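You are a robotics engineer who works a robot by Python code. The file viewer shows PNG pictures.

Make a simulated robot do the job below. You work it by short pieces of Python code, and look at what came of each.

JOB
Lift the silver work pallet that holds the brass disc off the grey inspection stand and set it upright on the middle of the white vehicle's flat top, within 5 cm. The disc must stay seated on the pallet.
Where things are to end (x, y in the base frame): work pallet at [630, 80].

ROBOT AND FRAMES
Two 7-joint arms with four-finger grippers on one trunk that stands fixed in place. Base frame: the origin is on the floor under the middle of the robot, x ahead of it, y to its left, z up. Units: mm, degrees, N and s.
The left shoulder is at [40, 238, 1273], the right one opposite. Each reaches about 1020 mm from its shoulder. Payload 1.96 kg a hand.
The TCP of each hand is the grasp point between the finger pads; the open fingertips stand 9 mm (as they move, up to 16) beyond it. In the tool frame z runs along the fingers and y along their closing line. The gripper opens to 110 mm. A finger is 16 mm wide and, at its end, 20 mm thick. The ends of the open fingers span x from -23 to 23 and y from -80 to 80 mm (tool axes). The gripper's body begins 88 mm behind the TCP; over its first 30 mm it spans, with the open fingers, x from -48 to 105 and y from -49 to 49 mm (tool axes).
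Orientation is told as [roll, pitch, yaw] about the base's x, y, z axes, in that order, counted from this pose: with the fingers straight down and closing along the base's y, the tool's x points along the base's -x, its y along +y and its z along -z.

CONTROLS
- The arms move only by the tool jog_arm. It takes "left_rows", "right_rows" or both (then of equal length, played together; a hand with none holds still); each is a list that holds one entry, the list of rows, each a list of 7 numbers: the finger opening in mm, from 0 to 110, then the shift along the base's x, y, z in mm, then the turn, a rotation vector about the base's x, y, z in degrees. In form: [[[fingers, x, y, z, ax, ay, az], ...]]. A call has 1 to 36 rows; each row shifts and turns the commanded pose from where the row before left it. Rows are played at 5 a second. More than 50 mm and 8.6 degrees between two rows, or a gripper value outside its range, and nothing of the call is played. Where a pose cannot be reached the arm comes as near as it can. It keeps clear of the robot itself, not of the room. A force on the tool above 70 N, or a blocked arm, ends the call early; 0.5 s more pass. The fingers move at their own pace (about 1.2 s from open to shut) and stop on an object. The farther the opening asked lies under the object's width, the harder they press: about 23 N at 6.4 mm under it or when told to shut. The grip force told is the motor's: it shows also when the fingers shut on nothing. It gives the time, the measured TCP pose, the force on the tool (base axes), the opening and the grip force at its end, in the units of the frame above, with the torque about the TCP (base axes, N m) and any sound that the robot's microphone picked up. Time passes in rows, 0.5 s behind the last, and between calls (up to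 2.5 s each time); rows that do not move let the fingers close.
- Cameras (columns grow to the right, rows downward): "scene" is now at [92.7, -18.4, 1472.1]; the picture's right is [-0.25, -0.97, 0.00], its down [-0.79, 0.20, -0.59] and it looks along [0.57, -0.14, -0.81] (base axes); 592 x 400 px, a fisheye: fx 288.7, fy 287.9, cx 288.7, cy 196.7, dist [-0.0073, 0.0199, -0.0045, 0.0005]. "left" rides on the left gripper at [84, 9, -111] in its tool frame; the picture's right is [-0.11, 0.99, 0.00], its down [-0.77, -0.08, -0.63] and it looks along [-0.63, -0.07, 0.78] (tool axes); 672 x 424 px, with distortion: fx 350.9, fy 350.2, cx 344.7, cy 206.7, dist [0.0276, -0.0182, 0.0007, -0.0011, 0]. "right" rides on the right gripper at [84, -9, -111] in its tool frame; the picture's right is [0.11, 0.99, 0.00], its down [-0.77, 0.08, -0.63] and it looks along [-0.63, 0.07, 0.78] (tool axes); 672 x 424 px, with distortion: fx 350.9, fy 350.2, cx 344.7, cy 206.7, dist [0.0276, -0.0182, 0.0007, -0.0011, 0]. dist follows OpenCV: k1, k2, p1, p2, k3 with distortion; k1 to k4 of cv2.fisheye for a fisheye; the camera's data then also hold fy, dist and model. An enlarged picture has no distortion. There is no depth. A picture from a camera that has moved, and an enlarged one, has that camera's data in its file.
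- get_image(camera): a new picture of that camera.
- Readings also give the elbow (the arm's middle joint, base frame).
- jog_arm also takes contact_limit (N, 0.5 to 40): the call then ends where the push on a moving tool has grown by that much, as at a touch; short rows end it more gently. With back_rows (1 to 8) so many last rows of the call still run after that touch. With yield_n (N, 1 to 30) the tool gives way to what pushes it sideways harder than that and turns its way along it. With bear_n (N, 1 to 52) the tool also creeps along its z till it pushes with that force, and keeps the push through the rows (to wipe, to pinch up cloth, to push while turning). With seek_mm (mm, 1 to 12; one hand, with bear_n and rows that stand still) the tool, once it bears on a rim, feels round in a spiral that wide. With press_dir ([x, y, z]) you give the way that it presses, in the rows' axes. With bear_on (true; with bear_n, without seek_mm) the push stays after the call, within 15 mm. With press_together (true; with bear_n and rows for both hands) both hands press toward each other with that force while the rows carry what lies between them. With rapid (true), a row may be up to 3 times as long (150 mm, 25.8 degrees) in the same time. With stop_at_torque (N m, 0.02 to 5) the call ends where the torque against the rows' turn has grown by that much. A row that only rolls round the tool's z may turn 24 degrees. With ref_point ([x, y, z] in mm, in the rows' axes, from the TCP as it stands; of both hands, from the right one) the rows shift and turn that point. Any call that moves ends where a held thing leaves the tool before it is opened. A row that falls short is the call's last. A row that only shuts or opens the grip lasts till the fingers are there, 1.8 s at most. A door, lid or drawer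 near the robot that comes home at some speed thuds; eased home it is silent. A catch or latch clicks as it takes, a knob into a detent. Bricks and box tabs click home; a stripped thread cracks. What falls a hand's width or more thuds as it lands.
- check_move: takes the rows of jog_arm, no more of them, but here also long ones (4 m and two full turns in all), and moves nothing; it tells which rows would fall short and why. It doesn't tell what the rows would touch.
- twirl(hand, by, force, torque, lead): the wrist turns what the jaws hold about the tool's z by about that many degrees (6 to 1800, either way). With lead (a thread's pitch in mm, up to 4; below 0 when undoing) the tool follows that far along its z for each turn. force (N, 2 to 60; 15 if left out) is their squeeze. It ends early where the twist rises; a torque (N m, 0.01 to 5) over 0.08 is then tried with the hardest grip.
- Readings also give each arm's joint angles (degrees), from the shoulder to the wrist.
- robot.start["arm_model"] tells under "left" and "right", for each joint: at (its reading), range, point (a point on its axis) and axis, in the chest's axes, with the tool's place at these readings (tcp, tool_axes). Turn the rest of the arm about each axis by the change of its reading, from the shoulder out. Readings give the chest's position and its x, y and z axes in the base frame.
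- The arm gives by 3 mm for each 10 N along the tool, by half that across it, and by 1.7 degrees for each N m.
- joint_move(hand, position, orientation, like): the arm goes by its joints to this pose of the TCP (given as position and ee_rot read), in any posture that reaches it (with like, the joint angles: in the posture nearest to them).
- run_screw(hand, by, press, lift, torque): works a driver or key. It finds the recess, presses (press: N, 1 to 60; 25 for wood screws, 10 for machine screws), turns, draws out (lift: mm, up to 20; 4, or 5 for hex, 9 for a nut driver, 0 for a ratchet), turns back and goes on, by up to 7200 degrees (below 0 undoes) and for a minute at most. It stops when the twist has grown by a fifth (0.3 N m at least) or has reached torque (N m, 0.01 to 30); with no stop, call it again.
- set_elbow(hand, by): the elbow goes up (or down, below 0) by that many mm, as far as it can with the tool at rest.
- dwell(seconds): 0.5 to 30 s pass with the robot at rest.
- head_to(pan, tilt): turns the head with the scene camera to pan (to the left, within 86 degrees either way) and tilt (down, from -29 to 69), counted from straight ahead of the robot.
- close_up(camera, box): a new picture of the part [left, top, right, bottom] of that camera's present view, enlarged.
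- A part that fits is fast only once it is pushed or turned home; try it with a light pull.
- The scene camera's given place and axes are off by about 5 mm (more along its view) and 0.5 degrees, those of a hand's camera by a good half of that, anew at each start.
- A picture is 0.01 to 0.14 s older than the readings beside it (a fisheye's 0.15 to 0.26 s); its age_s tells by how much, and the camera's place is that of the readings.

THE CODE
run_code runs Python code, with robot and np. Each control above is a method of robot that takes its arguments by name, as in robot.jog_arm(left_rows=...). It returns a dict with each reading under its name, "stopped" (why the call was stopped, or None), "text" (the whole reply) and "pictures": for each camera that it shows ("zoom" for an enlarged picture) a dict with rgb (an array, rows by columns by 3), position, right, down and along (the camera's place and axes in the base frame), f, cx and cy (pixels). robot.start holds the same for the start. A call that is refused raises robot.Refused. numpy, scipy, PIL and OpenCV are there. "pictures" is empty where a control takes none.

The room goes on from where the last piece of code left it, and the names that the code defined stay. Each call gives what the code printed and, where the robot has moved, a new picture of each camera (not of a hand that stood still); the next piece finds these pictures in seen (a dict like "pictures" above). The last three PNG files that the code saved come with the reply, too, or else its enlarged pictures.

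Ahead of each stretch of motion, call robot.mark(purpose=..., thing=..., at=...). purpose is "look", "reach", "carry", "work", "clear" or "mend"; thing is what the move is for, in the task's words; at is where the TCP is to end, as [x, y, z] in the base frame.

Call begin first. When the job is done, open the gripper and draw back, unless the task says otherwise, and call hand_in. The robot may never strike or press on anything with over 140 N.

Request:
begin()

```text
The code runs in /workdir/runs/start0.
time_s: 0.0
left_position: [439.9, -76.8, 1154.7]
left_ee_rot: [-0.3, 0.0, -29.4]
left_contact_force: [-0.2, 0.4, 0.8]
left_torque: [0.0, 0.0, 0.01]
left_finger_gap: 109.8
left_gripper_force: 0.0
left_joint angles: [108.9, 7.8, -94.0, 108.1, -103.3, 99.8, -141.6]
left_elbow: [458.2, 268.4, 1412.2]
right_position: [490.7, -557.9, 1148.2]
right_ee_rot: [-0.1, 0.0, -29.5]
right_contact_force: [0.2, -0.2, -0.8]
right_torque: [-0.02, 0.02, -0.06]
right_finger_gap: 109.9
right_gripper_force: 0.0
right_joint angles: [86.6, -4.6, 69.9, 99.9, 34.3, 142.4, 59.1]
right_elbow: [482.9, -235.3, 1259.0]
chest position: [0.8, -0.4, 1272.2]
chest axes: [[1.0, 0.0, 0.0], [0.0, 1.0, 0.0], [0.0, 0.0, 1.0]]
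head pan, tilt: [-14.3, 54.2]
at 0 s; pictures: scene, right, left
```

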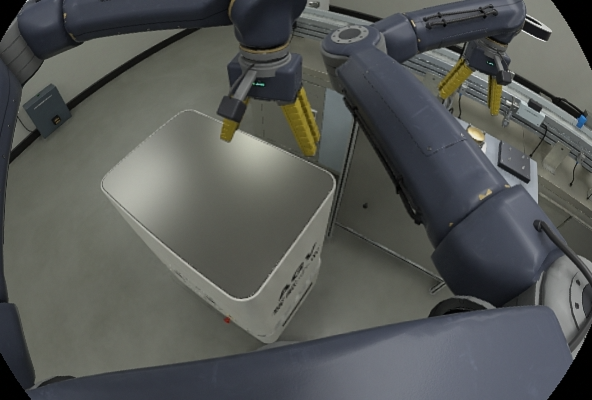

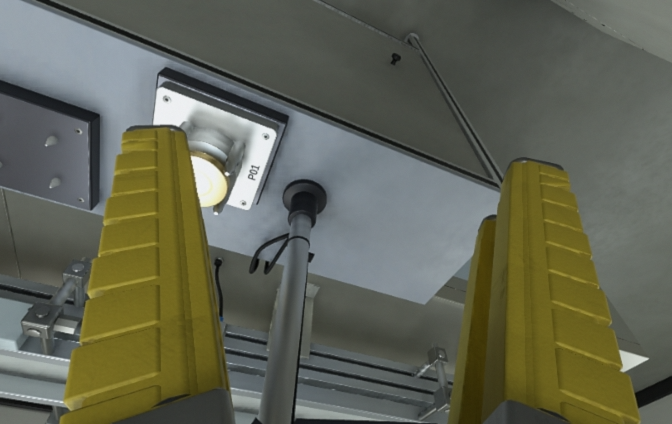

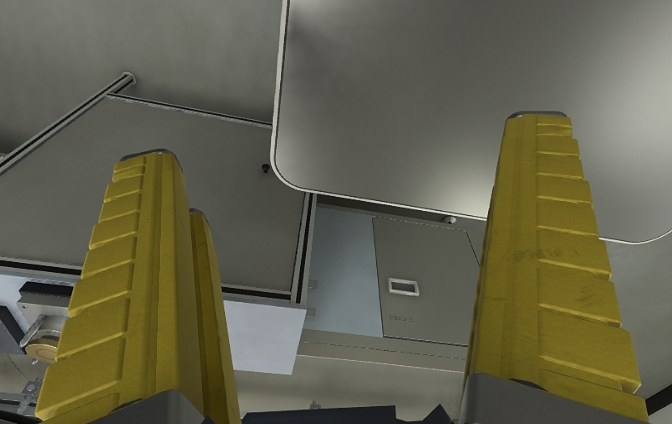

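```python
import json
from PIL import Image
print(robot.start.keys())
print(robot.start['text'])
print(robot.start['arm_model'])
for k,p in robot.start['pictures'].items():
    print(k,{a:b for a,b in p.items() if a!='rgb'})
P0=robot.start['pictures']
z1=robot.close_up(camera='right',box=[120,40,340,240])
z2=robot.close_up(camera='scene',box=[430,80,570,220])
z3=robot.close_up(camera='left',box=[0,260,140,400])
for z in (z1,z2,z3):
    print({a:b for a,b in z['pictures']['zoom'].items() if a!='rgb'}, z['pictures']['zoom']['rgb'].shape)
```

```text
dict_keys(['stopped', 'text', 'time_s', 'left_position', 'left_ee_rot', 'left_contact_force', 'left_torque', 'left_finger_gap', 'left_gripper_force', 'left_joint angles', 'left_elbow', 'right_position', 'right_ee_rot', 'right_contact_force', 'right_torque', 'right_finger_gap', 'right_gripper_force', 'right_joint angles', 'right_elbow', 'chest position', 'chest axes', 'head pan, tilt', 'pictures', 'arm_model'])
time_s: 0.0
left_position: [439.9, -76.8, 1154.7]
left_ee_rot: [-0.3, 0.0, -29.4]
left_contact_force: [-0.2, 0.4, 0.8]
left_torque: [0.0, 0.0, 0.01]
left_finger_gap: 109.8
left_gripper_force: 0.0
left_joint angles: [108.9, 7.8, -94.0, 108.1, -103.3, 99.8, -141.6]
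left_elbow: [458.2, 268.4, 1412.2]
right_position: [490.7, -557.9, 1148.2]
right_ee_rot: [-0.1, 0.0, -29.5]
right_contact_force: [0.2, -0.2, -0.8]
right_torque: [-0.02, 0.02, -0.06]
right_finger_gap: 109.9
right_gripper_force: 0.0
right_joint angles: [86.6, -4.6, 69.9, 99.9, 34.3, 142.4, 59.1]
right_elbow: [482.9, -235.3, 1259.0]
chest position: [0.8, -0.4, 1272.2]
chest axes: [[1.0, 0.0, 0.0], [0.0, 1.0, 0.0], [0.0, 0.0, 1.0]]
head pan, tilt: [-14.3, 54.2]
{'left': {'at': [108.87, 7.8, -94.02, 108.09, -103.26, 99.83, -141.57], 'range': [[-66.0, 170.0], [-23.0, 147.0], [-147.0, 147.0], [2.0, 144.0], [-164.0, 164.0], [-164.0, 164.0], [-172.0, 172.0]], 'point': [[40.0, 161.1, 0.0], [40.0, 238.3, 0.0], [164.5, 256.3, 42.5], [459.8, 265.6, 141.1], [474.6, 151.9, 137.6], [440.1, -77.4, 109.4], [440.1, -77.5, 54.4]], 'axis': [[0.0, -1.0, 0.0], [-0.3235, 0.0, 0.9462], [-0.9375, -0.1356, -0.3205], [0.3137, 0.0695, -0.947], [0.1478, 0.9816, 0.121], [0.8022, 0.3272, 0.4994], [0.0005, 0.001, 1.0]], 'slides': [False, False, False, False, False, False, False], 'tcp': [440.0, -77.6, -118.5], 'tool_axes': [[-0.8712, 0.491, 0.0], [0.491, 0.8712, -0.0011], [-0.0005, -0.001, -1.0]]}, 'right': {'at': [86.58, -4.63, 69.87, 99.94, 34.29, 142.39, 59.13], 'range': [[-66.0, 170.0], [-23.0, 147.0], [-147.0, 147.0], [2.0, 144.0], [-164.0, 164.0], [-164.0, 164.0], [-172.0, 172.0]], 'point': [[40.0, -161.1, 0.0], [40.0, -238.3, 0.0], [172.1, -227.6, -7.9], [483.5, -233.6, -15.1], [508.0, -339.1, 22.7], [490.0, -557.7, 103.1], [490.0, -557.7, 48.1]], 'axis': [[0.0, -1.0, 0.0], [-0.0597, 0.0, -0.9982], [0.995, 0.0806, -0.0595], [-0.0283, -0.3431, -0.9389], [-0.0771, -0.9357, 0.3442], [0.4273, -0.7535, -0.4996], [0.0005, -0.0005, -1.0]], 'slides': [False, False, False, False, False, False, False], 'tcp':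 [490.1, -557.8, -124.7], 'tool_axes': [[-0.8697, 0.4936, -0.0007], [0.4936, 0.8697, -0.0002], [0.0005, -0.0005, -1.0]]}}
scene {'position': array([  92.7,  -18.4, 1472.1]), 'right': array([-0.2462, -0.9692,  0.    ]), 'down': array([-0.7857,  0.1995, -0.5856]), 'along': array([ 0.5676, -0.1442, -0.8106]), 'f': 288.7, 'cx': 288.7, 'cy': 196.7, 'fy': 287.9, 'dist': array([-0.0073,  0.0199, -0.0045,  0.0005]), 'model': 'fisheye', 'age_s': 0.187}
right {'position': array([ 414. , -523.6, 1259.5]), 'right': array([3.989e-01, 9.170e-01, 5.000e-04]), 'down': array([ 0.7121, -0.3101,  0.63  ]), 'along': array([ 0.5779, -0.251 , -0.7766]), 'f': 350.9, 'cx': 344.7, 'cy': 206.7, 'fy': 350.2, 'dist': array([ 0.0276, -0.0182,  0.0007, -0.0011,  0.    ]), 'model': 'radial', 'age_s': 0.04}
left {'position': array([ 371.1,  -28.1, 1265.6]), 'right': array([ 5.821e-01,  8.131e-01, -8.000e-04]), 'down': array([ 0.6318, -0.4516,  0.6298]), 'along': array([ 0.5118, -0.3672, -0.7767]), 'f': 350.9, 'cx': 344.7, 'cy': 206.7, 'fy': 350.2, 'dist': array([ 0.0276, -0.0182,  0.0007, -0.0011,  0.    ]), 'model': 'radial', 'age_s': 0.031}
{'position': array([ 414. , -523.6, 1259.5]), 'right': array([3.989e-01, 9.170e-01, 5.000e-04]), 'down': array([ 0.7121, -0.3101,  0.63  ]), 'along': array([ 0.5779, -0.251 , -0.7766]), 'f': 742.2, 'cx': 576.0, 'cy': 351.7, 'age_s': 0.04} (422, 672, 3)
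{'position': array([  92.7,  -18.4, 1472.1]), 'right': array([-0.2462, -0.9692,  0.    ]), 'down': array([-0.7857,  0.1995, -0.5856]), 'along': array([ 0.5676, -0.1442, -0.8106]), 'f': 561.7, 'cx': -300.3, 'cy': 447.4, 'age_s': 0.187} (592, 592, 3)
{'position': array([ 371.1,  -28.1, 1265.6]), 'right': array([ 5.821e-01,  8.131e-01, -8.000e-04]), 'down': array([ 0.6318, -0.4516,  0.6298]), 'along': array([ 0.5118, -0.3672, -0.7767]), 'f': 1065.0, 'cx': 1052.1, 'cy': -159.5, 'age_s': 0.031} (422, 672, 3)
at 0 s; pictures: 002_zoom.png, 003_zoom.png, 004_zoom.png
```

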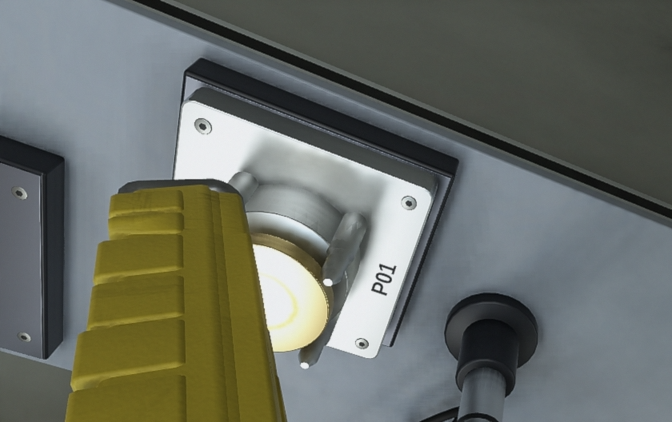

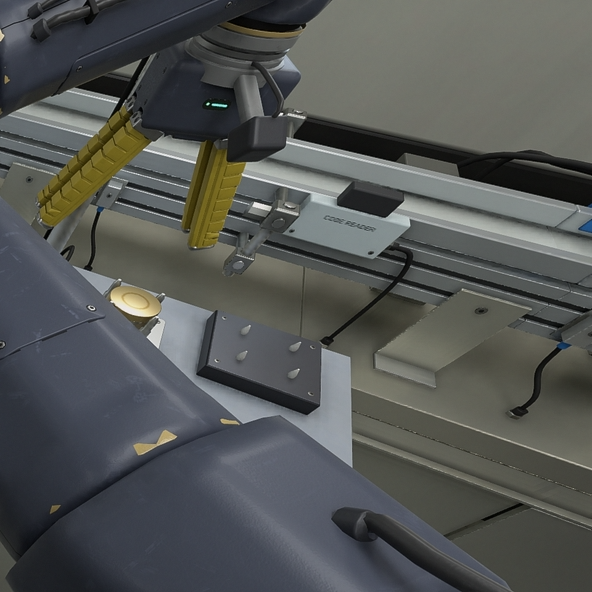

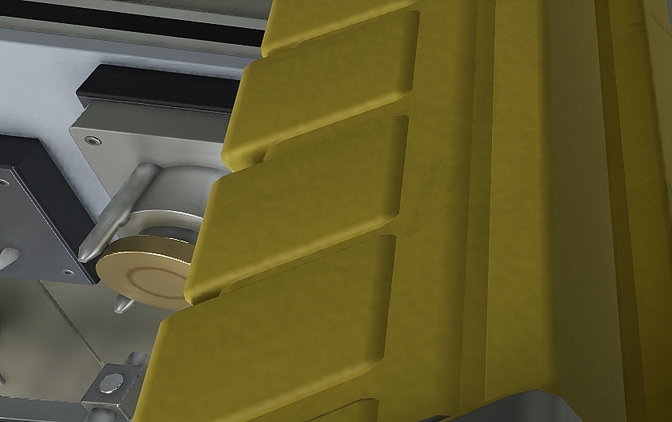

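```python
import cv2
from scipy.spatial.transform import Rotation as Rot
def ray(p,u,v):
    K=np.array([[p['f'],0,p['cx']],[0,p.get('fy',p['f']),p['cy']],[0,0,1.]])
    pt=np.array([[[u,v]]],float)
    m=p.get('model')
    if m=='fisheye': x,y=cv2.fisheye.undistortPoints(pt,K,np.array(p['dist'],float))[0,0]
    elif m=='radial': x,y=cv2.undistortPoints(pt,K,np.array(p['dist'],float))[0,0]
    else: x,y=(u-p['cx'])/p['f'],(v-p['cy'])/p.get('fy',p['f'])
    d=x*np.array(p['right'])+y*np.array(p['down'])+np.array(p['along'])
    return np.array(p['position'],float),d/np.linalg.norm(d)
def onz(p,u,v,z):
    o,d=ray(p,u,v); return o+d*(z-o[2])/d[2]
def tri(*obs):
    A=np.zeros((3,3));b=np.zeros(3);R=[]
    for p,u,v in obs:
        o,d=ray(p,u,v);M=np.eye(3)-np.outer(d,d);A+=M;b+=M@o;R.append((o,M))
    X=np.linalg.solve(A,b)
    return X.round(1),[round(float(np.linalg.norm(M@(X-o))),1) for o,M in R]
def proj(p,X):
    X=np.atleast_2d(X).astype(float)-p['position']
    c=np.stack([X@p['right'],X@p['down'],X@p['along']],1)
    K=np.array([[p['f'],0,p['cx']],[0,p.get('fy',p['f']),p['cy']],[0,0,1.]])
    m=p.get('model')
    if m=='fisheye': return cv2.fisheye.projectPoints(c[None],np.zeros(3),np.zeros(3),K,np.array(p['dist'],float))[0][0]
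    return cv2.projectPoints(c,np.zeros(3),np.zeros(3),K,np.array(p['dist'],float) if m else np.zeros(5))[0][:,0]
def cu(cam,box):
    return robot.close_up(camera=cam,box=box)['pictures']['zoom']
Z1,Z2,Z3=[z['pictures']['zoom'] for z in (z1,z2,z3)]
print('screw',tri((Z1,203,126),(Z3,93,140)))
print('disc',tri((Z1,273,300),(Z3,157,281),(Z2,134,300)))
print('stand corner top',tri((Z1,185,72),(Z3,77,95)))
print('stand corner bot',tri((Z1,203,58),(Z3,101,66)))
A=cu('right',[140,55,300,225])
B=cu('scene',[455,110,505,160])
C=cu('scene',[80,80,360,360])
```

```text
screw (array([ 469.1, -741.9,  917.2]), [1.8, 1.8])
disc (array([ 536.6, -734.8,  973. ]), [4.8, 3.8, 1.9])
stand corner top (array([ 448.3, -743.1,  898.9]), [1.1, 1.1])
stand corner bot (array([ 448. , -741.6,  880. ]), [1.4, 1.4])
at 0 s; pictures: 005_zoom.png, 006_zoom.png, 007_zoom.png
```

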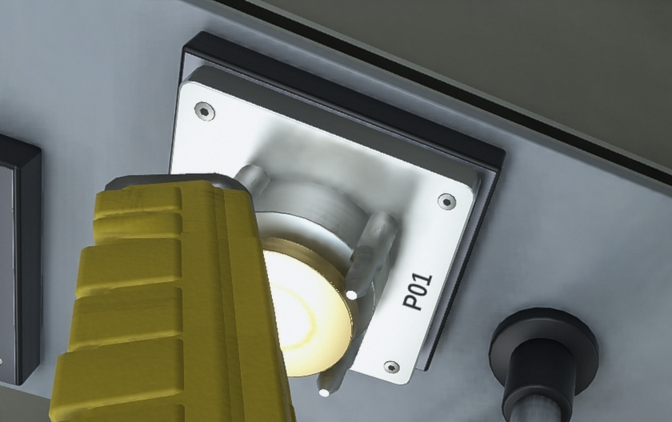

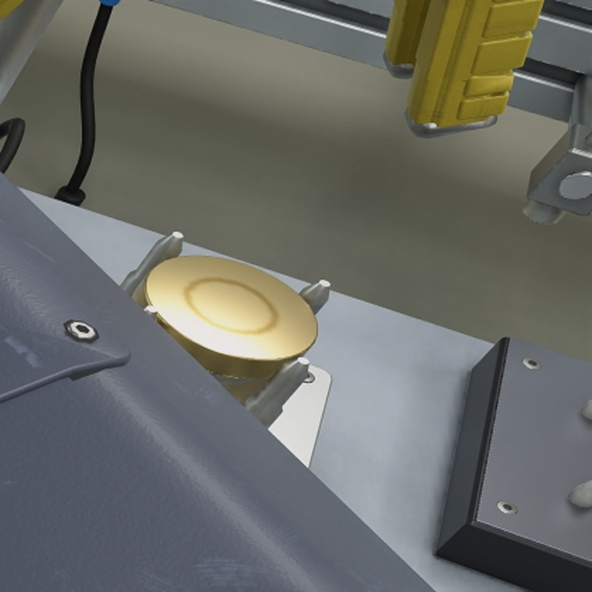

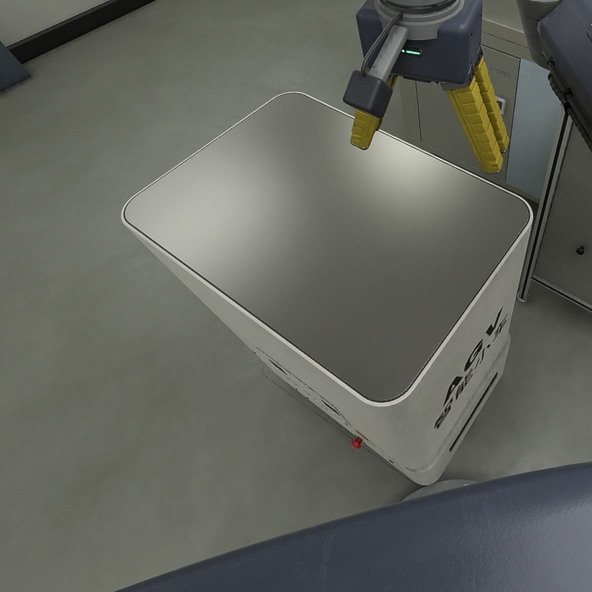

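```python
for z in (915,917):
  for n,(u,v) in dict(s1=(204,111),s2=(447,201),s3=(392,367),c1=(182,78),c2=(477,187),c3=(406,387)).items():
    print(z,n,onz(A,u,v,z).round(1))
print('pin near-left',tri((A,352,294),(B,151,311)))
print('pin far-left',tri((A,324,393),(B,177,235)))
print('pin near-right',tri((Z3,82,256),(B,303,361)))
print('pin far-right',tri((Z3,118,310),(B,324,284)))
print('s4',onz(B,309,378,917))
for n,(u,v) in dict(c1=(184,46),c2=(501,170),c3=(425,371)).items(): print('stand',n,onz(A,u,v,899).round(1))
print('post base',onz(A,544,352,885))
D=cu('left',[240,100,400,220])
E=cu('scene',[300,150,360,210])
F=cu('left',[540,170,672,280])
```

```text
915 s1 [ 471.1 -743.5  915. ]
915 s2 [ 545.5 -674.2  915. ]
915 s3 [ 614.  -748.5  915. ]
915 c1 [ 456.9 -742.2  915. ]
915 c2 [ 544.9 -658.8  915. ]
915 c3 [ 627.9 -749.4  915. ]
917 s1 [ 470.7 -742.2  917. ]
917 s2 [ 544.7 -673.4  917. ]
917 s3 [ 612.9 -747.2  917. ]
917 c1 [ 456.6 -740.9  917. ]
917 c2 [ 544.1 -658.   917. ]
917 c3 [ 626.7 -748.   917. ]
pin near-left (array([ 542.2, -706.1,  971.7]), [1.8, 1.8])
pin far-left (array([ 578.8, -745.5,  973.7]), [1.6, 1.6])
pin near-right (array([ 498.8, -743. ,  971.6]), [1.4, 1.4])
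pin far-right (array([ 537.1, -785.3,  971.3]), [0.7, 0.7])
s4 [ 535.07251269 -818.97794241  917.        ]
stand c1 [ 448.9 -742.4  899. ]
stand c2 [ 548.  -651.1  899. ]
stand c3 [ 632.6 -744.5  899. ]
post base [ 655.47137863 -687.08087086  885.        ]
at 0 s; pictures: 008_zoom.png, 009_zoom.png, 010_zoom.png
```

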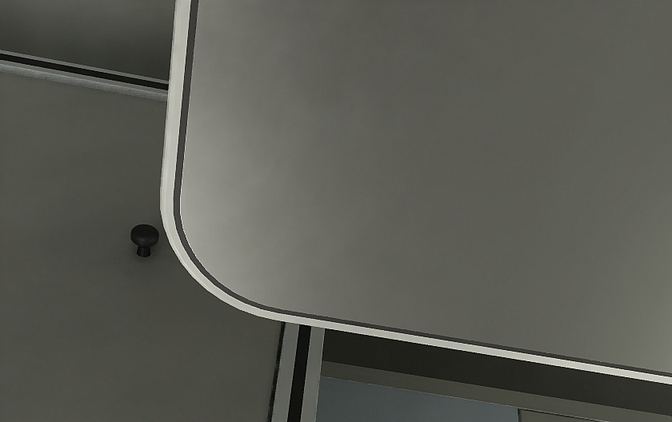

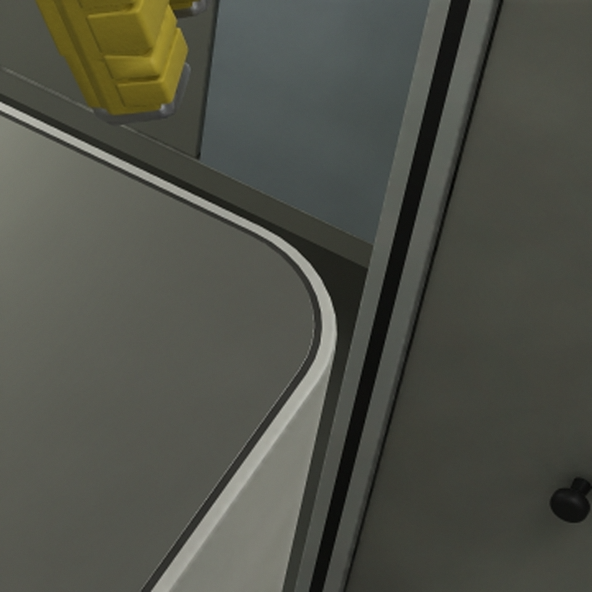

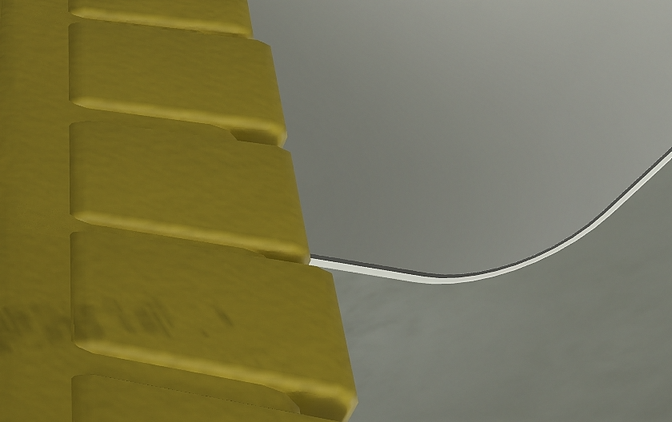

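```python
print('veh corner',tri((D,202,277),(E,311,305)))
G=cu('left',[10,300,80,375])
H=cu('right',[180,115,265,220])
I=cu('scene',[205,40,335,170])
```

```text
veh corner (array([ 545. , -259.4,  860.7]), [1.9, 1.9])
at 0 s; pictures: 011_zoom.png, 012_zoom.png, 013_zoom.png
```

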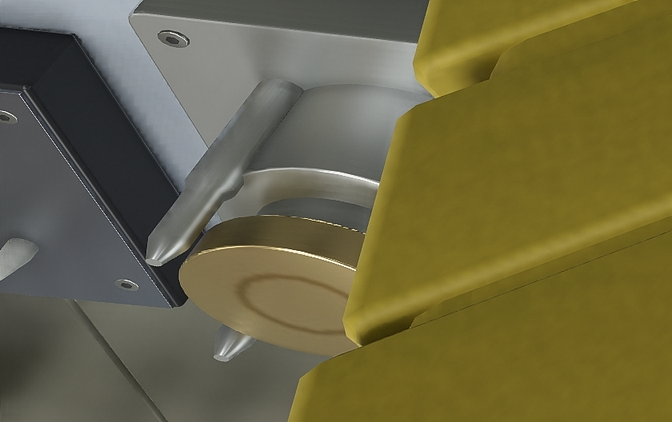

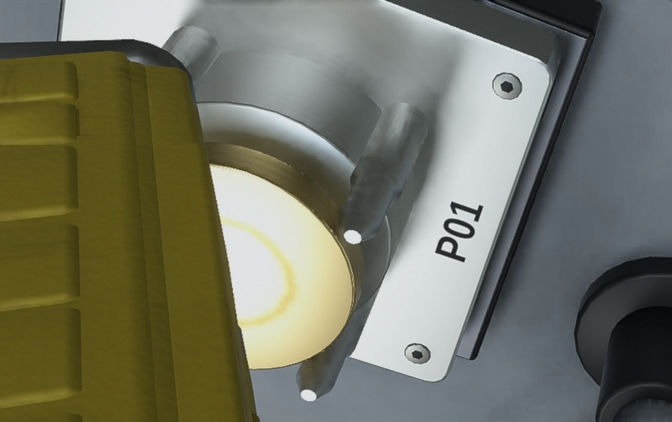

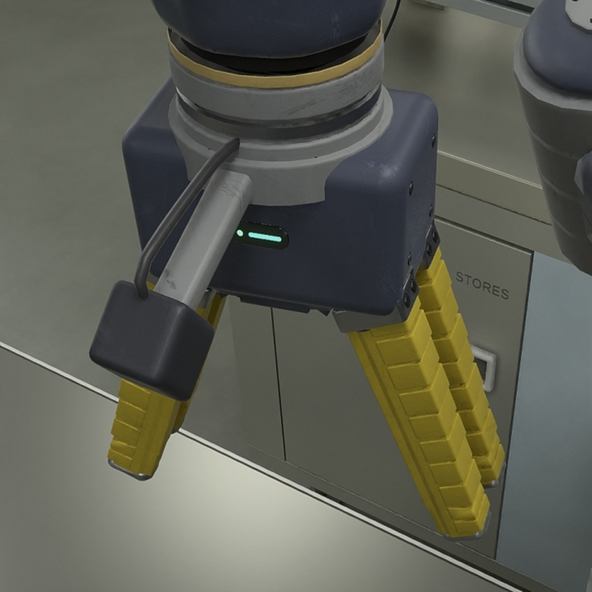

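```python
from scipy.optimize import least_squares
def circ(p,pts,z):
    X=np.array([onz(p,u,v,z)[:2] for u,v in pts])
    r=least_squares(lambda q:np.linalg.norm(X-q[:2],axis=1)-q[2],[541,-745,35])
    return r.x.round(1),np.abs(r.fun).max().round(1)
def fitzr(p,pts,c,z0=950):
    def f(q):
        X=np.array([onz(p,u,v,q[0])[:2] for u,v in pts]);return np.linalg.norm(X-c,axis=1)-q[1]
    r=least_squares(f,[z0,35]);return r.x.round(1),np.abs(r.fun).max().round(1)
cR=(onz(A,204,111,917)+onz(A,392,367,917))[:2]/2;print(cR)
pt=[(200,102),(250,105),(300,123),(340,150),(387,230),(385,265),(372,297)]
dt=[(215,164),(270,176),(320,210),(350,260),(353,300),(335,340),(300,362),(255,369)]
db=[(207,143),(260,149),(310,175),(340,205)]
pb=[(225,52),(270,50),(320,65),(380,107)]
for n,q in dict(pt=pt,dt=dt,db=db,pb=pb).items(): print(n,fitzr(H,q,cR))
for z in (940,945,950): print(z,circ(H,pt,z))
for z in (960,965,970): print(z,circ(H,dt,z))
print('pin tips',onz(H,352,236,972),onz(H,308,395,972))
print('pin base',onz(H,388,106,917),onz(H,428,122,917))
print('pin shoulder',onz(H,358,165,946),onz(H,405,183,946))
print('pin upper',onz(H,344,208,965),onz(H,381,222,965))
# left camera
gt=[(180,272),(195,254),(235,246),(290,250),(345,265),(190,300),(225,326),(280,347),(335,354)]
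for z in (960,965,970): print('G',z,circ(G,gt,z))
bt=[(146,290),(160,264),(200,255),(250,265),(295,290),(317,325),(300,354),(255,361),(205,349),(165,320)]
for z in (960,965,970): print('B',z,circ(B,bt,z))
# fingers in the tool frame
T=dict(P0['right']);T.update(position=np.array([84,-9,-111.]),right=np.array([0.11,0.99,0]),down=np.array([-0.77,0.08,-0.63]),along=np.array([-0.63,0.07,0.78]))
def Rtool(rpy): return Rot.from_euler('xyz',rpy,degrees=True).as_matrix()@np.diag([-1,1,-1])
Rr=Rtool(robot.start['right_ee_rot']);pr=np.array(robot.start['right_position'])
T.update(position=Rr.T@(P0['right']['position']-pr),**{k:Rr.T@P0['right'][k] for k in('right','down','along')})
print({k:T[k] for k in('position','right','down','along')})
def onx(u,v,x):
    o,d=ray(T,u,v);return (o+d*(x-o[0])/d[0]).round(1)
for uv in [(183,130),(205,260),(226,388),(123,135),(62,415),(510,165),(507,280),(505,400),(566,170)]: print(uv,onx(*uv,23))
J=cu('right',[230,170,400,424])
K_=cu('scene',[380,0,560,140])
```

```text
[ 541.80287159 -744.73376543]
pt (array([945.2,  36. ]), np.float64(0.4))
dt (array([966.2,  32.4]), np.float64(1.2))
db (array([950.1,  27.6]), np.float64(0.7))
pb (array([915.3,  35.3]), np.float64(0.2))
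940 (array([ 543.9, -748.7,   36.8]), np.float64(0.4))
945 (array([ 541.9, -745.2,   36.2]), np.float64(0.4))
950 (array([ 539.8, -741.7,   35.7]), np.float64(0.4))
960 (array([ 544.9, -748.9,   32.8]), np.float64(0.9))
965 (array([ 542.7, -745.2,   32.2]), np.float64(0.9))
970 (array([ 540.5, -741.4,   31.7]), np.float64(0.8))
pin tips [ 543.77389799 -705.51155373  972.        ] [ 581.24911811 -746.21703288  972.        ]
pin base [ 537.36284039 -706.37286995  917.        ] [ 545.83505031 -699.17442618  917.        ]
pin shoulder [ 538.02601182 -707.68506388  946.        ] [ 547.33626661 -699.72172904  946.        ]
pin upper [ 539.29344924 -706.866684    965.        ] [ 546.34546925 -700.90420646  965.        ]
G 960 (array([ 541.3, -761.3,   32.1]), np.float64(1.2))
G 965 (array([ 538.6, -749.3,   31.6]), np.float64(1.2))
G 970 (array([ 535.8, -737.3,   31.1]), np.float64(1.2))
B 960 (array([ 545.2, -756.5,   32.7]), np.float64(1.3))
B 965 (array([ 540.7, -749.3,   32.4]), np.float64(1.3))
B 970 (array([ 536.3, -742.1,   32.1]), np.float64(1.3))
{'position': array([  83.64640999,   -8.10992968, -111.28601501]), 'right': array([ 0.10436752,  0.99454154, -0.0022358 ]), 'down': array([-0.77248084,  0.07965784, -0.63013999]), 'along': array([-0.62657687,  0.06746762,  0.77648343])}
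(183, 130) [ 23.  -56.6  -1.7]
(205, 260) [ 23.  -32.4 -58.6]
(226, 388) [ 23.  -21.  -85.2]
(123, 135) [ 23.  -72.8  -8.6]
(62, 415) [ 23.  -43.4 -90. ]
(510, 165) [23.  57.4 -5.2]
(507, 280) [ 23.   36.4 -58.4]
(505, 400) [ 23.   25.9 -85.2]
(566, 170) [23.  78.1 -5.2]
at 0 s; pictures: 014_zoom.png, 015_zoom.png
```

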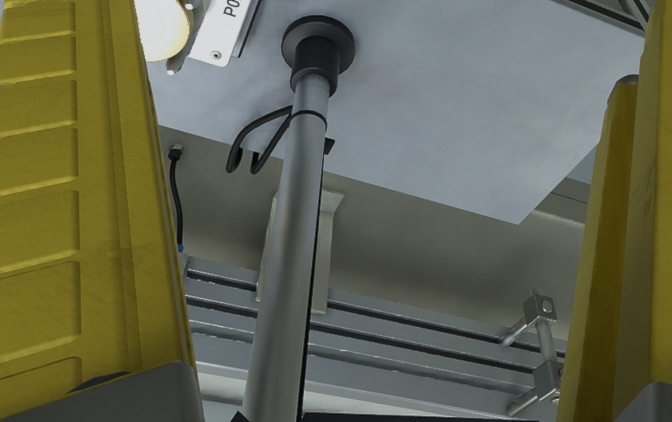

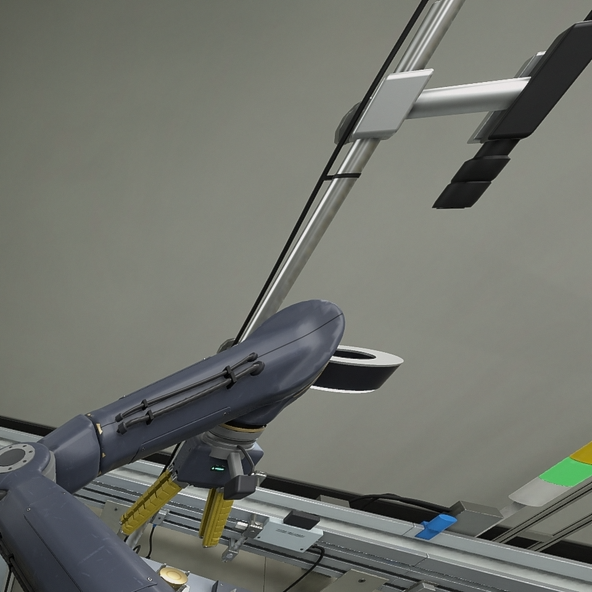

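```python
def nearvert(p,u,v,xy):
    o,d=ray(p,u,v);t=((np.array(xy)-o[:2])@d[:2])/(d[:2]@d[:2]);return (o+d*t).round(1)
for n,uv in dict(ringtop=(352,355),ringright=(404,361),ringbot=(340,385),ringbr=(378,389),lens=(452,208)).items(): print(n,nearvert(K_,*uv,(541,-745)))
for n,uv in dict(clamp=(228,347),up=(340,177),p2=(440,10)).items(): print(n,nearvert(K_,*uv,(655,-687)))
for n,uv in dict(wristtop=(322,300),w2=(345,325)).items(): print(n,nearvert(K_,*uv,(490,-558)))
L=cu('scene',[490,0,560,60])
M=cu('scene',[400,0,540,125])
N=cu('right',[0,70,130,220])
```

```text
ringtop [ 535.1 -748.6 1368.4]
ringright [ 485.9 -773.7 1369.5]
ringbot [ 523.9 -755.  1337.2]
ringbr [ 486.4 -773.5 1340. ]
lens [ 547.  -741.2 1488.2]
clamp [ 671.8 -672.1 1358.7]
up [ 657.6 -684.8 1512.7]
p2 [ 655.4 -686.7 1603.7]
wristtop [ 488.4 -559.1 1428.1]
w2 [ 460.  -577.7 1411.9]
at 0 s; pictures: 016_zoom.png, 017_zoom.png, 018_zoom.png
```

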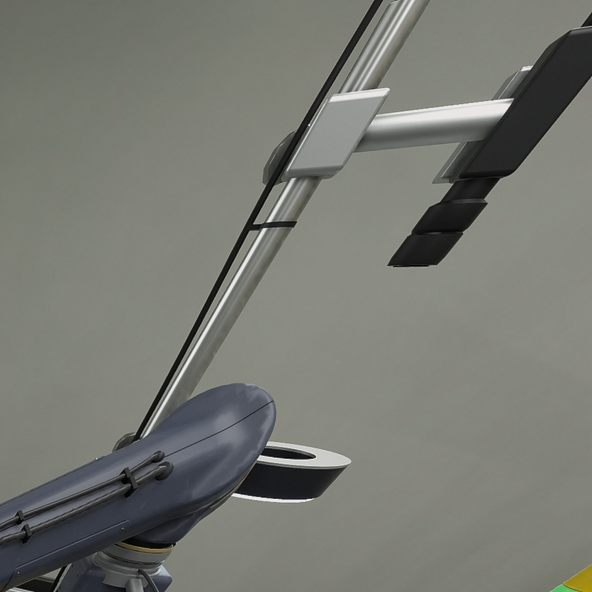

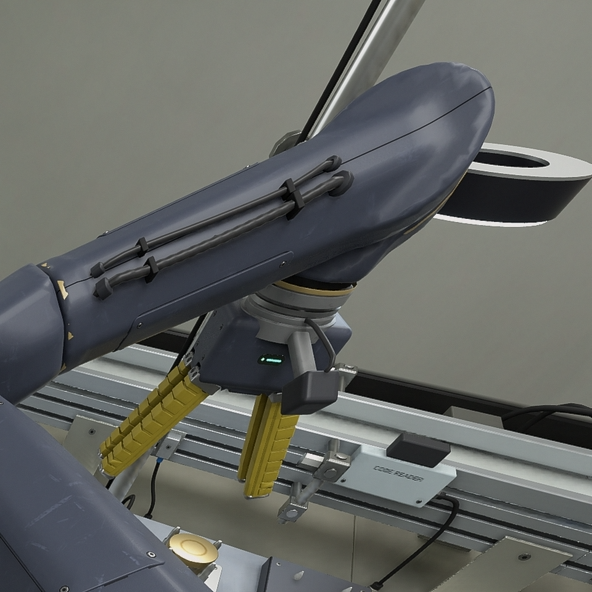

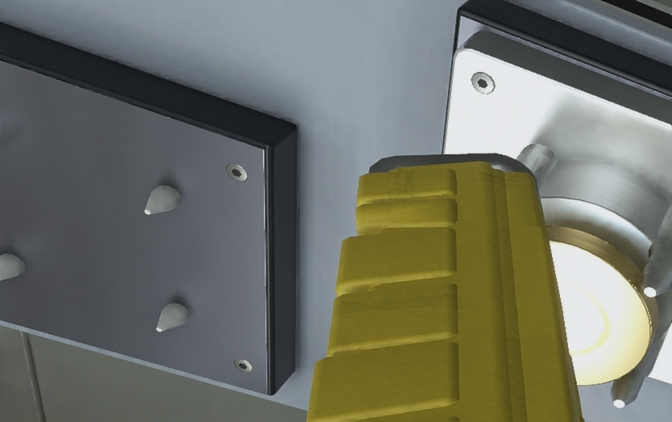

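```python
b=onz(N,164,198,899);print('stand pin',b.round(1),nearvert(N,148,212,b[:2]))
print('cable',onz(J,232,170,880).round(0),onz(J,240,130,940).round(0))
for z in (855,861,867):
    cs=np.array([onz(C,u,v,z) for u,v in [(122,215),(290,92),(531,207),(386,404)]]);print(z,cs.round(0).tolist(),cs.mean(0).round(1))
from scipy.interpolate import CubicSpline, PchipInterpolator
def prof(n,ramp=0.3):
    t=(np.arange(2000)+.5)/2000
    v=np.minimum(1,np.minimum(t,1-t)/ramp);v=0.5-0.5*np.cos(np.pi*v)
    s=np.r_[0,np.cumsum(v)];s/=s[-1]
    return np.interp(np.linspace(0,1,n+1),np.linspace(0,1,2001),s)
def bez(pts,m=600):
    from math import comb
    pts=np.array(pts,float);k=len(pts)-1;t=np.linspace(0,1,m)[:,None]
    return sum(comb(k,i)*t**i*(1-t)**(k-i)*pts[i] for i in range(k+1))
def mkrows(curve,n,grip,rv=(0,0,0),ramp=0.3):
    L=np.r_[0,np.cumsum(np.linalg.norm(np.diff(curve,axis=0),axis=1))]
    s=prof(n,ramp);P=np.stack([np.interp(s*L[-1],L,curve[:,i]) for i in range(3)],1)
    return [[float(grip),*map(float,d),*map(float,np.array(rv)*ds)] for d,ds in zip(np.diff(P,axis=0),np.diff(s))],P
def rvto(a,b): return (Rot.from_euler('xyz',b,degrees=True)*Rot.from_euler('xyz',a,degrees=True).inv()).as_rotvec(degrees=True)
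pR=np.array(robot.start['right_position']);pL=np.array(robot.start['left_position'])
pre=np.array([555,-746,1005.])
rr,PR=mkrows(bez([pR,[492,-565,1020],[505,-610,1000],pre]),14,110,rvto(robot.start['right_ee_rot'],[0,0,-2.3]))
lr,PL=mkrows(bez([pL,[460,130,1155],[420,340,1155]]),14,110,(0,0,15))
for p in PR: print(p.round(0),'ring dist',np.hypot(p[0]-541,p[1]+745).round(0),'top',round(p[2]+282))
print(np.linalg.norm(np.array(lr)[:,1:4],axis=1).round(0))
print(robot.check_move(left_rows=[lr],right_rows=[rr]))
```

```text
stand pin [ 460.5 -905.   899. ] [ 461.  -905.   909.7]
cable [ 762. -839.  880.] [ 670. -757.  940.]
855 [[716.0, 440.0, 855.0], [1002.0, 141.0, 855.0], [555.0, -269.0, 855.0], [279.0, 36.0, 855.0]] [637.9  87.2 855. ]
861 [[710.0, 436.0, 861.0], [993.0, 139.0, 861.0], [551.0, -266.0, 861.0], [277.0, 36.0, 861.0]] [632.6  86.1 861. ]
867 [[704.0, 431.0, 867.0], [984.0, 138.0, 867.0], [546.0, -264.0, 867.0], [275.0, 35.0, 867.0]] [627.3  85.1 867. ]
[ 491. -558. 1148.] ring dist 194.0 top 1430
[ 491. -558. 1147.] ring dist 194.0 top 1429
[ 491. -559. 1138.] ring dist 193.0 top 1420
[ 491. -560. 1119.] ring dist 191.0 top 1401
[ 492. -565. 1092.] ring dist 187.0 top 1374
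[ 495. -574. 1064.] ring dist 177.0 top 1346
[ 500. -589. 1040.] ring dist 161.0 top 1322
[ 507. -611. 1022.] ring dist 138.0 top 1304
[ 516. -638. 1012.] ring dist 110.0 top 1294
[ 526. -665. 1007.] ring dist 81.0 top 1289
[ 536. -693. 1005.] ring dist 52.0 top 1287
[ 545. -719. 1004.] ring dist 27.0 top 1286
[ 552. -737. 1005.] ring dist 13.0 top 1287
[ 555. -745. 1005.] ring dist 14.0 top 1287
[ 555. -746. 1005.] ring dist 14.0 top 1287
[ 2. 12. 28. 39. 43. 43. 43. 43. 43. 43. 39. 28. 12.  2.]
{'stopped': None, 'text': 'every row is in reach', 'every row is in reach': '', 'pictures': {}}
at 0 s; pictures: scene
```

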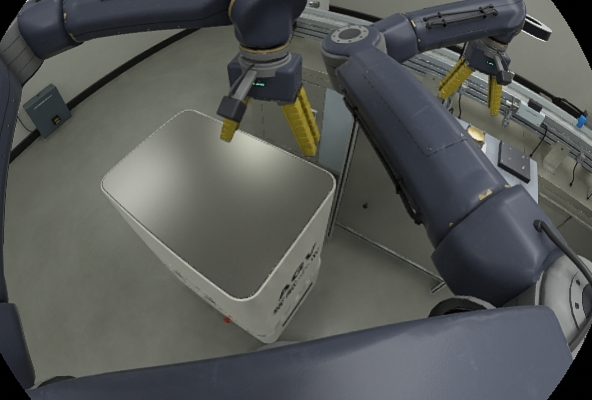

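```python
robot.mark(purpose='reach',thing='silver work pallet',at=[556,-746,962])
r=robot.jog_arm(left_rows=[lr],right_rows=[rr])
print(r['text'])
```

```text
time_s: 3.1
left_position: [420.7, 339.4, 1153.7]
left_ee_rot: [0.0, 0.0, -14.3]
left_contact_force: [-0.3, -1.2, -0.1]
left_torque: [0.02, 0.04, 0.02]
left_finger_gap: 109.8
left_gripper_force: 0.0
left_joint angles: [120.3, 65.4, -107.8, 129.1, -109.5, 109.6, -167.8]
left_elbow: [230.8, 625.1, 1372.9]
right_position: [554.6, -746.2, 1005.6]
right_ee_rot: [0.3, 0.3, -2.3]
right_contact_force: [-0.8, -0.3, -0.8]
right_torque: [0.01, 0.03, -0.02]
right_finger_gap: 109.9
right_gripper_force: 0.2
right_joint angles: [70.6, 23.4, 63.5, 56.3, 74.3, 135.6, 61.2]
right_elbow: [416.2, -440.1, 1155.5]
left joints allow a turn about the tool's z of: [0.0, -360.0]
right joints allow a turn about the tool's z of: [110.0, -280.0]
chest position: [0.9, -0.5, 1272.2]
chest axes: [[1.0, 0.0, -0.0001], [0.0, 1.0, 0.0001], [0.0001, -0.0001, 1.0]]
head pan, tilt: [-14.3, 54.2]
at 3 s; pictures: scene, right, left
```

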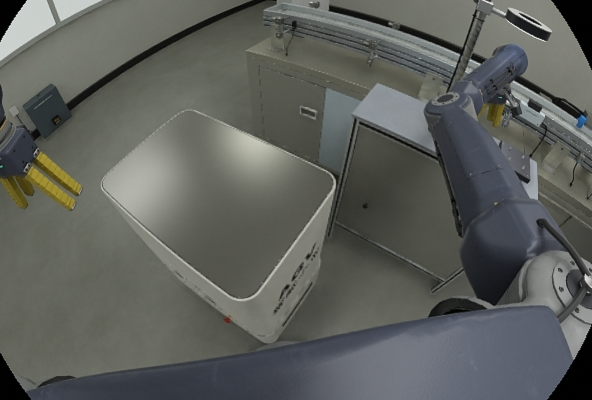

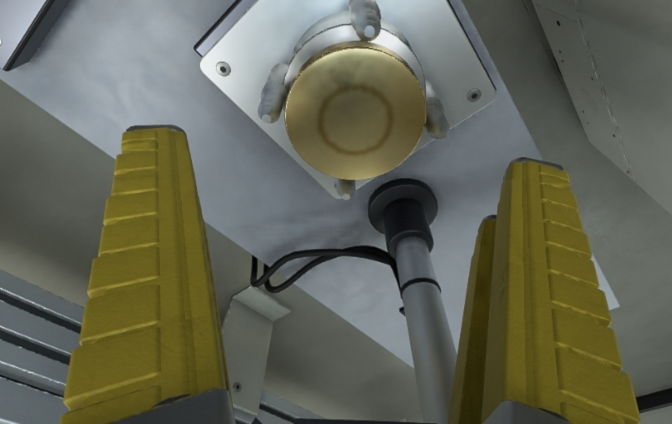

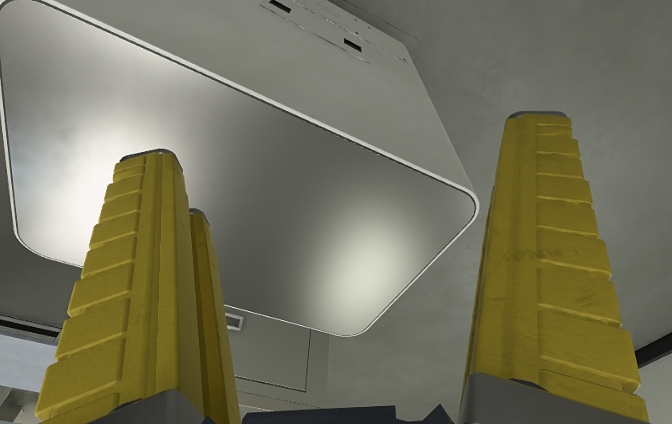

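```python
P1=dict(seen)
Q1=cu('right',[210,0,500,210])
Q2=cu('right',[110,95,230,170])
Q3=cu('right',[455,145,595,235])
```

```text
at 3 s; pictures: 023_zoom.png, 024_zoom.png, 025_zoom.png
```

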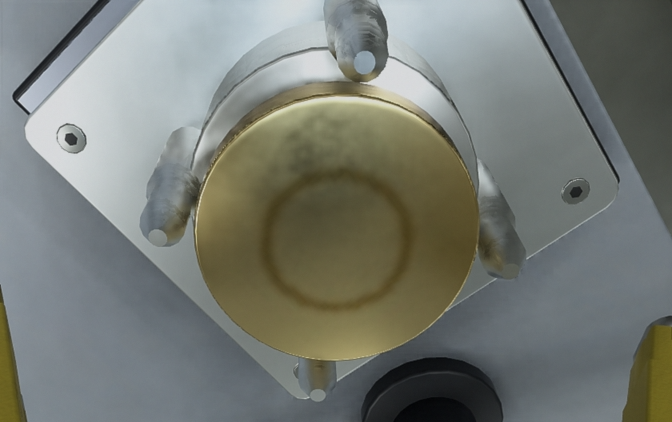

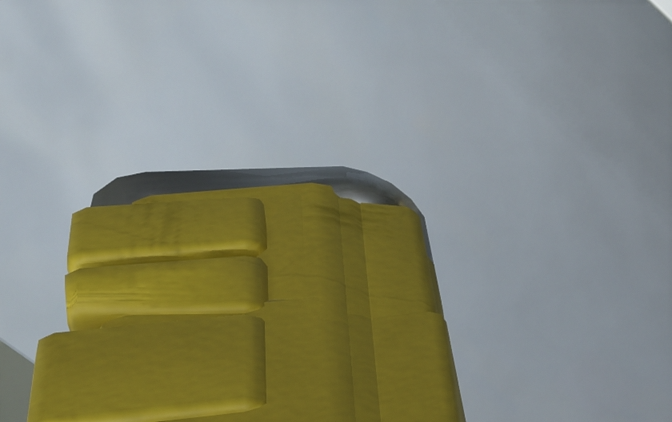

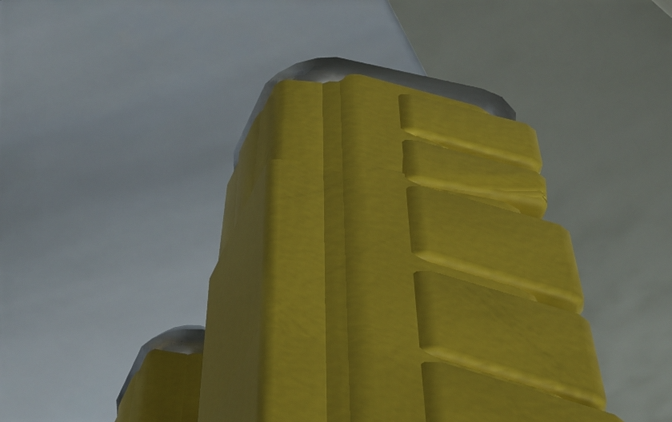

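```python
print('pin +y',tri((H,352,236),(Q1,510,271)))
print('pin +x',tri((H,308,395),(Q1,318,395)))
print('screw +y',tri((H,507,86),(Q1,575,191)))
print('pin -x',tri((G,155,262),(Q1,364,62),(B,303,361)))
print('pin -y',tri((G,221,358),(Q1,157,237),(B,324,284)))
for z in (970,972,974):
    X=np.array([onz(Q1,u,v,z) for u,v in [(510,271),(157,237),(318,395),(364,62)]])
    d=X[0]-X[1];e=X[2]-X[3]
    print(z,X[:,:2].round(1).tolist(),X.mean(0).round(1),np.linalg.norm(d).round(1),np.linalg.norm(e).round(1),np.degrees(np.arctan2(-d[0],d[1])).round(2),np.degrees(np.arctan2(e[1],e[0])).round(2))
s=np.array([onz(Q1,575,191,917),onz(Q1,71,138,917)]);d=s[0]-s[1];print(s.round(1),s.mean(0).round(1),np.degrees(np.arctan2(-d[0],d[1])))
print('disc',circ(Q1,[(195,230),(225,150),(290,103),(345,95),(420,120),(470,185),(478,240),(445,310),(390,349),(330,360),(260,340),(215,295)],966))
print('pin w',onz(Q1,140,225,966),onz(Q1,187,228,966),onz(Q1,478,252,966),onz(Q1,526,255,966))
def totool(p,rd,hand='right'):
    R=Rtool(rd[hand+'_ee_rot']);t=np.array(rd[hand+'_position']);q=dict(p)
    q.update(position=R.T@(p['position']-t),**{k:R.T@p[k] for k in('right','down','along')});return q
T2,T3=totool(Q2,r),totool(Q3,r)
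def onxx(p,u,v,x):
    o,d=ray(p,u,v);return (o+d*(x-o[0])/d[0]).round(1)
print(T2['position'])
print('L pad end',onxx(T2,430,312,22),'R pad end near',onxx(T3,272,159,22),'R pad end far',onxx(T3,228,180,8))
print('L outer',onxx(T2,72,212,23),'R outer',onxx(T3,533,128,23))
print('L groove',onxx(T2,266,252,23),'R groove',onxx(T3,403,135,23))
print('R far finger tip',onxx(T3,152,349,-8),'R near finger tip',onxx(T3,279,81,22))
# vehicle height from the two left-camera views and the scene camera
V1=cu('left',[420,160,510,250]);V2=cu('scene',[90,165,130,205]);V3=cu('left',[0,200,100,280])
```

```text
pin +y (array([ 542.1, -703.9,  974.3]), [0.6, 0.6])
pin +x (array([ 579.3, -744.1,  974.3]), [0.5, 0.5])
screw +y (array([ 543.5, -672.5,  919.4]), [0.6, 0.6])
pin -x (array([ 499.9, -741.4,  973.3]), [0.8, 1.7, 1.2])
pin -y (array([ 536.9, -781.9,  973.6]), [0.9, 1.7, 1.3])
970 [[543.6, -702.5], [540.4, -782.3], [581.9, -743.8], [502.3, -740.6]] [ 542.1 -742.3  970. ] 79.9 79.7 -2.31 -2.32
972 [[542.6, -703.1], [539.5, -781.9], [580.4, -743.9], [501.8, -740.7]] [ 541.1 -742.4  972. ] 78.8 78.6 -2.31 -2.32
974 [[541.6, -703.8], [538.5, -781.5], [578.9, -744.0], [501.4, -740.9]] [ 540.1 -742.6  974. ] 77.7 77.5 -2.31 -2.32
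[[ 543.7 -671.6  917. ]
 [ 537.9 -814.3  917. ]] [ 540.8 -742.9  917. ] -2.300340954116631
disc (array([ 541.4, -742.3,   32. ]), np.float64(0.3))
pin w [ 539.68090783 -786.65418722  966.        ] [ 539.72429008 -776.19218128  966.        ] [ 541.33180576 -709.60692346  966.        ] [ 541.36715265 -698.35595919  966.        ]
[  84.14706279   -9.38323445 -110.51156834]
L pad end [ 22.  -53.1 -12.1] R pad end near [ 22.   54.3 -11.4] R pad end far [ 8.  63.1  6.8]
L outer [ 23.  -75.1  -6.5] R outer [23.  77.  -5.2]
L groove [ 23.  -63.2  -8.9] R groove [23.  65.3 -8. ]
R far finger tip [-8.  60.8  2.3] R near finger tip [22.  59.3  0.1]
at 3 s; pictures: 026_zoom.png, 027_zoom.png, 028_zoom.png
```

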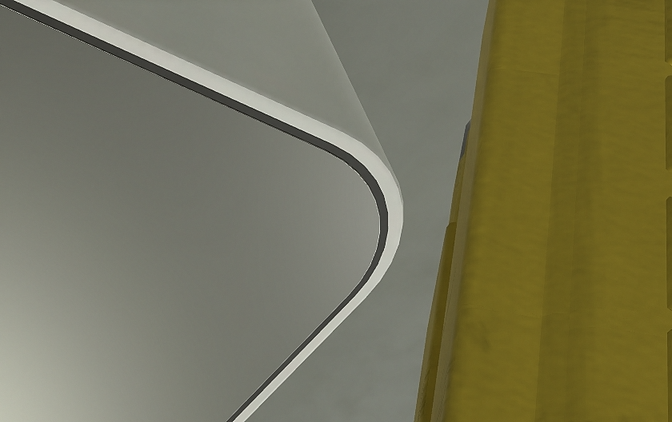

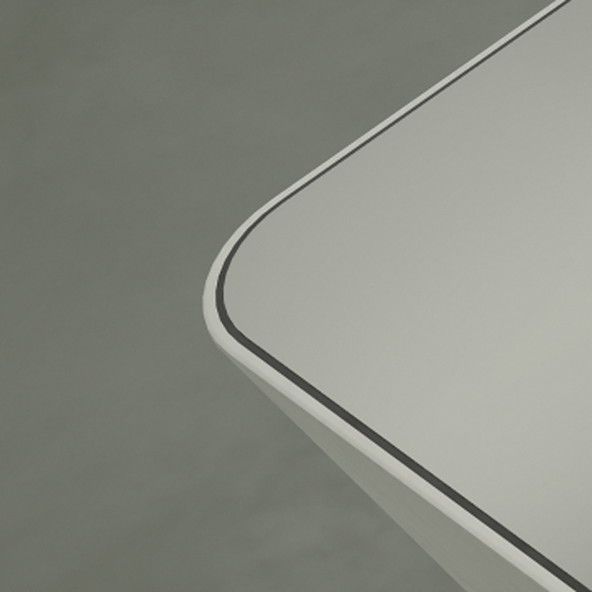

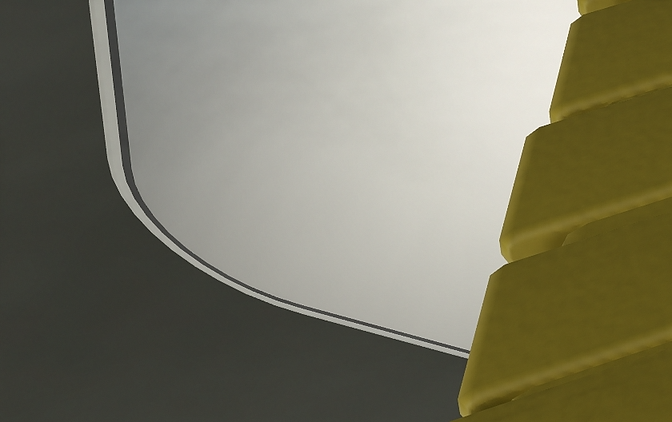

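```python
print('veh',tri((V1,380,222),(V2,224,296)))
cmd=pre.copy()
g=np.array([555,-744,962.5])
rows,_=mkrows(bez([cmd,g]),5,110)
rows+= [[70,0,0,0,0,0,0]]*3
robot.mark(purpose='reach',thing='silver work pallet',at=g.tolist())
r2=robot.jog_arm(right_rows=[rows]);cmd=g.copy()
def show(r): print(r['stopped'],*[l for l in r['text'].split('\n') if not l.startswith(('left','chest','head'))],sep='\n')
show(r2)
W1=cu('right',[170,60,560,310])
```

```text
veh (array([716.1, 433.7, 857.5]), [1.1, 1.1])
None
time_s: 5.8
right_position: [554.5, -743.6, 961.8]
right_ee_rot: [0.2, 0.2, -2.3]
right_contact_force: [-0.6, -0.6, 0.8]
right_mean force: [-0.12, -1.06, 0.12]
right_torque: [-0.02, 0.02, -0.02]
right_finger_gap: 88.5
right_gripper_force: 21.0
right_joint angles: [66.3, 23.0, 64.3, 56.0, 81.0, 131.1, 65.6]
right_elbow: [406.3, -438.4, 1128.9]
right joints allow a turn about the tool's z of: [100.0, -280.0]
at 6 s; pictures: scene, right, 030_zoom.png
```

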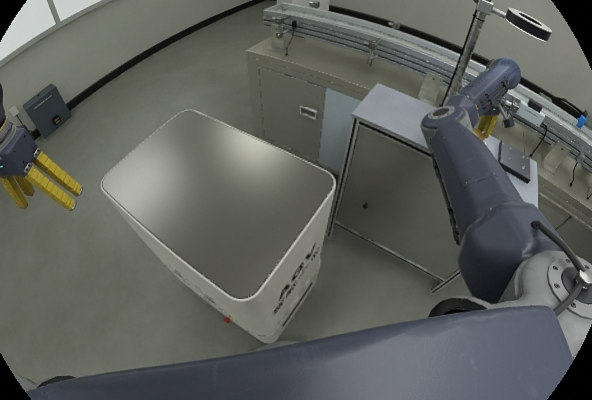

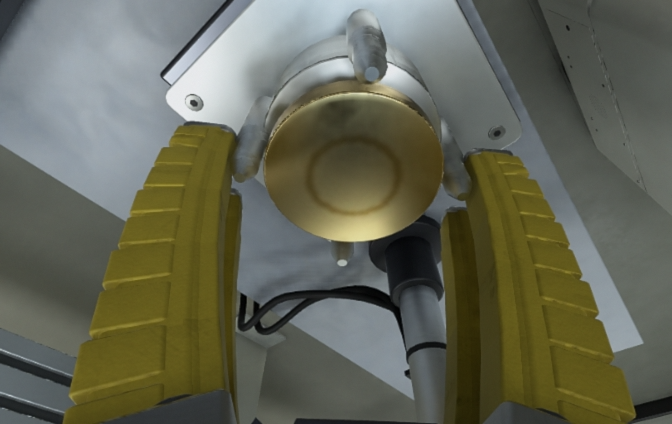

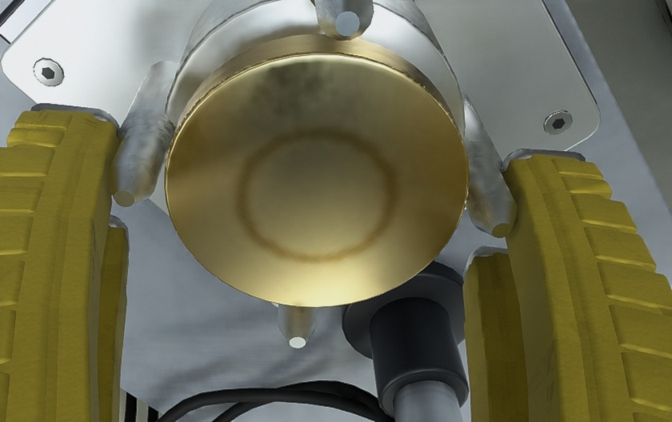

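```python
P2=dict(seen)
robot.mark(purpose='carry',thing='silver work pallet',at=[644,85,924])
up=cmd+[0,0,38]
rows,_=mkrows(bez([cmd,up]),7,70,ramp=0.45)
rows+=[[70,0,0,0,0,0,0]]*0
r3=robot.jog_arm(right_rows=[rows]);cmd=up.copy()
show(r3)
W2=cu('right',[170,60,560,310])
W3=cu('scene',[450,0,560,160])
```

```text
None
time_s: 7.7
right_position: [554.6, -744.4, 999.9]
right_ee_rot: [0.1, 0.1, -2.3]
right_contact_force: [0.3, 0.6, 0.5]
right_torque: [0.03, -0.02, 0.0]
right_finger_gap: 93.2
right_gripper_force: 1.6
right_joint angles: [70.0, 22.9, 63.8, 57.1, 75.0, 134.9, 61.6]
right_elbow: [416.7, -441.8, 1153.2]
right joints allow a turn about the tool's z of: [110.0, -280.0]
at 8 s; pictures: scene, right, 033_zoom.png, 034_zoom.png
```

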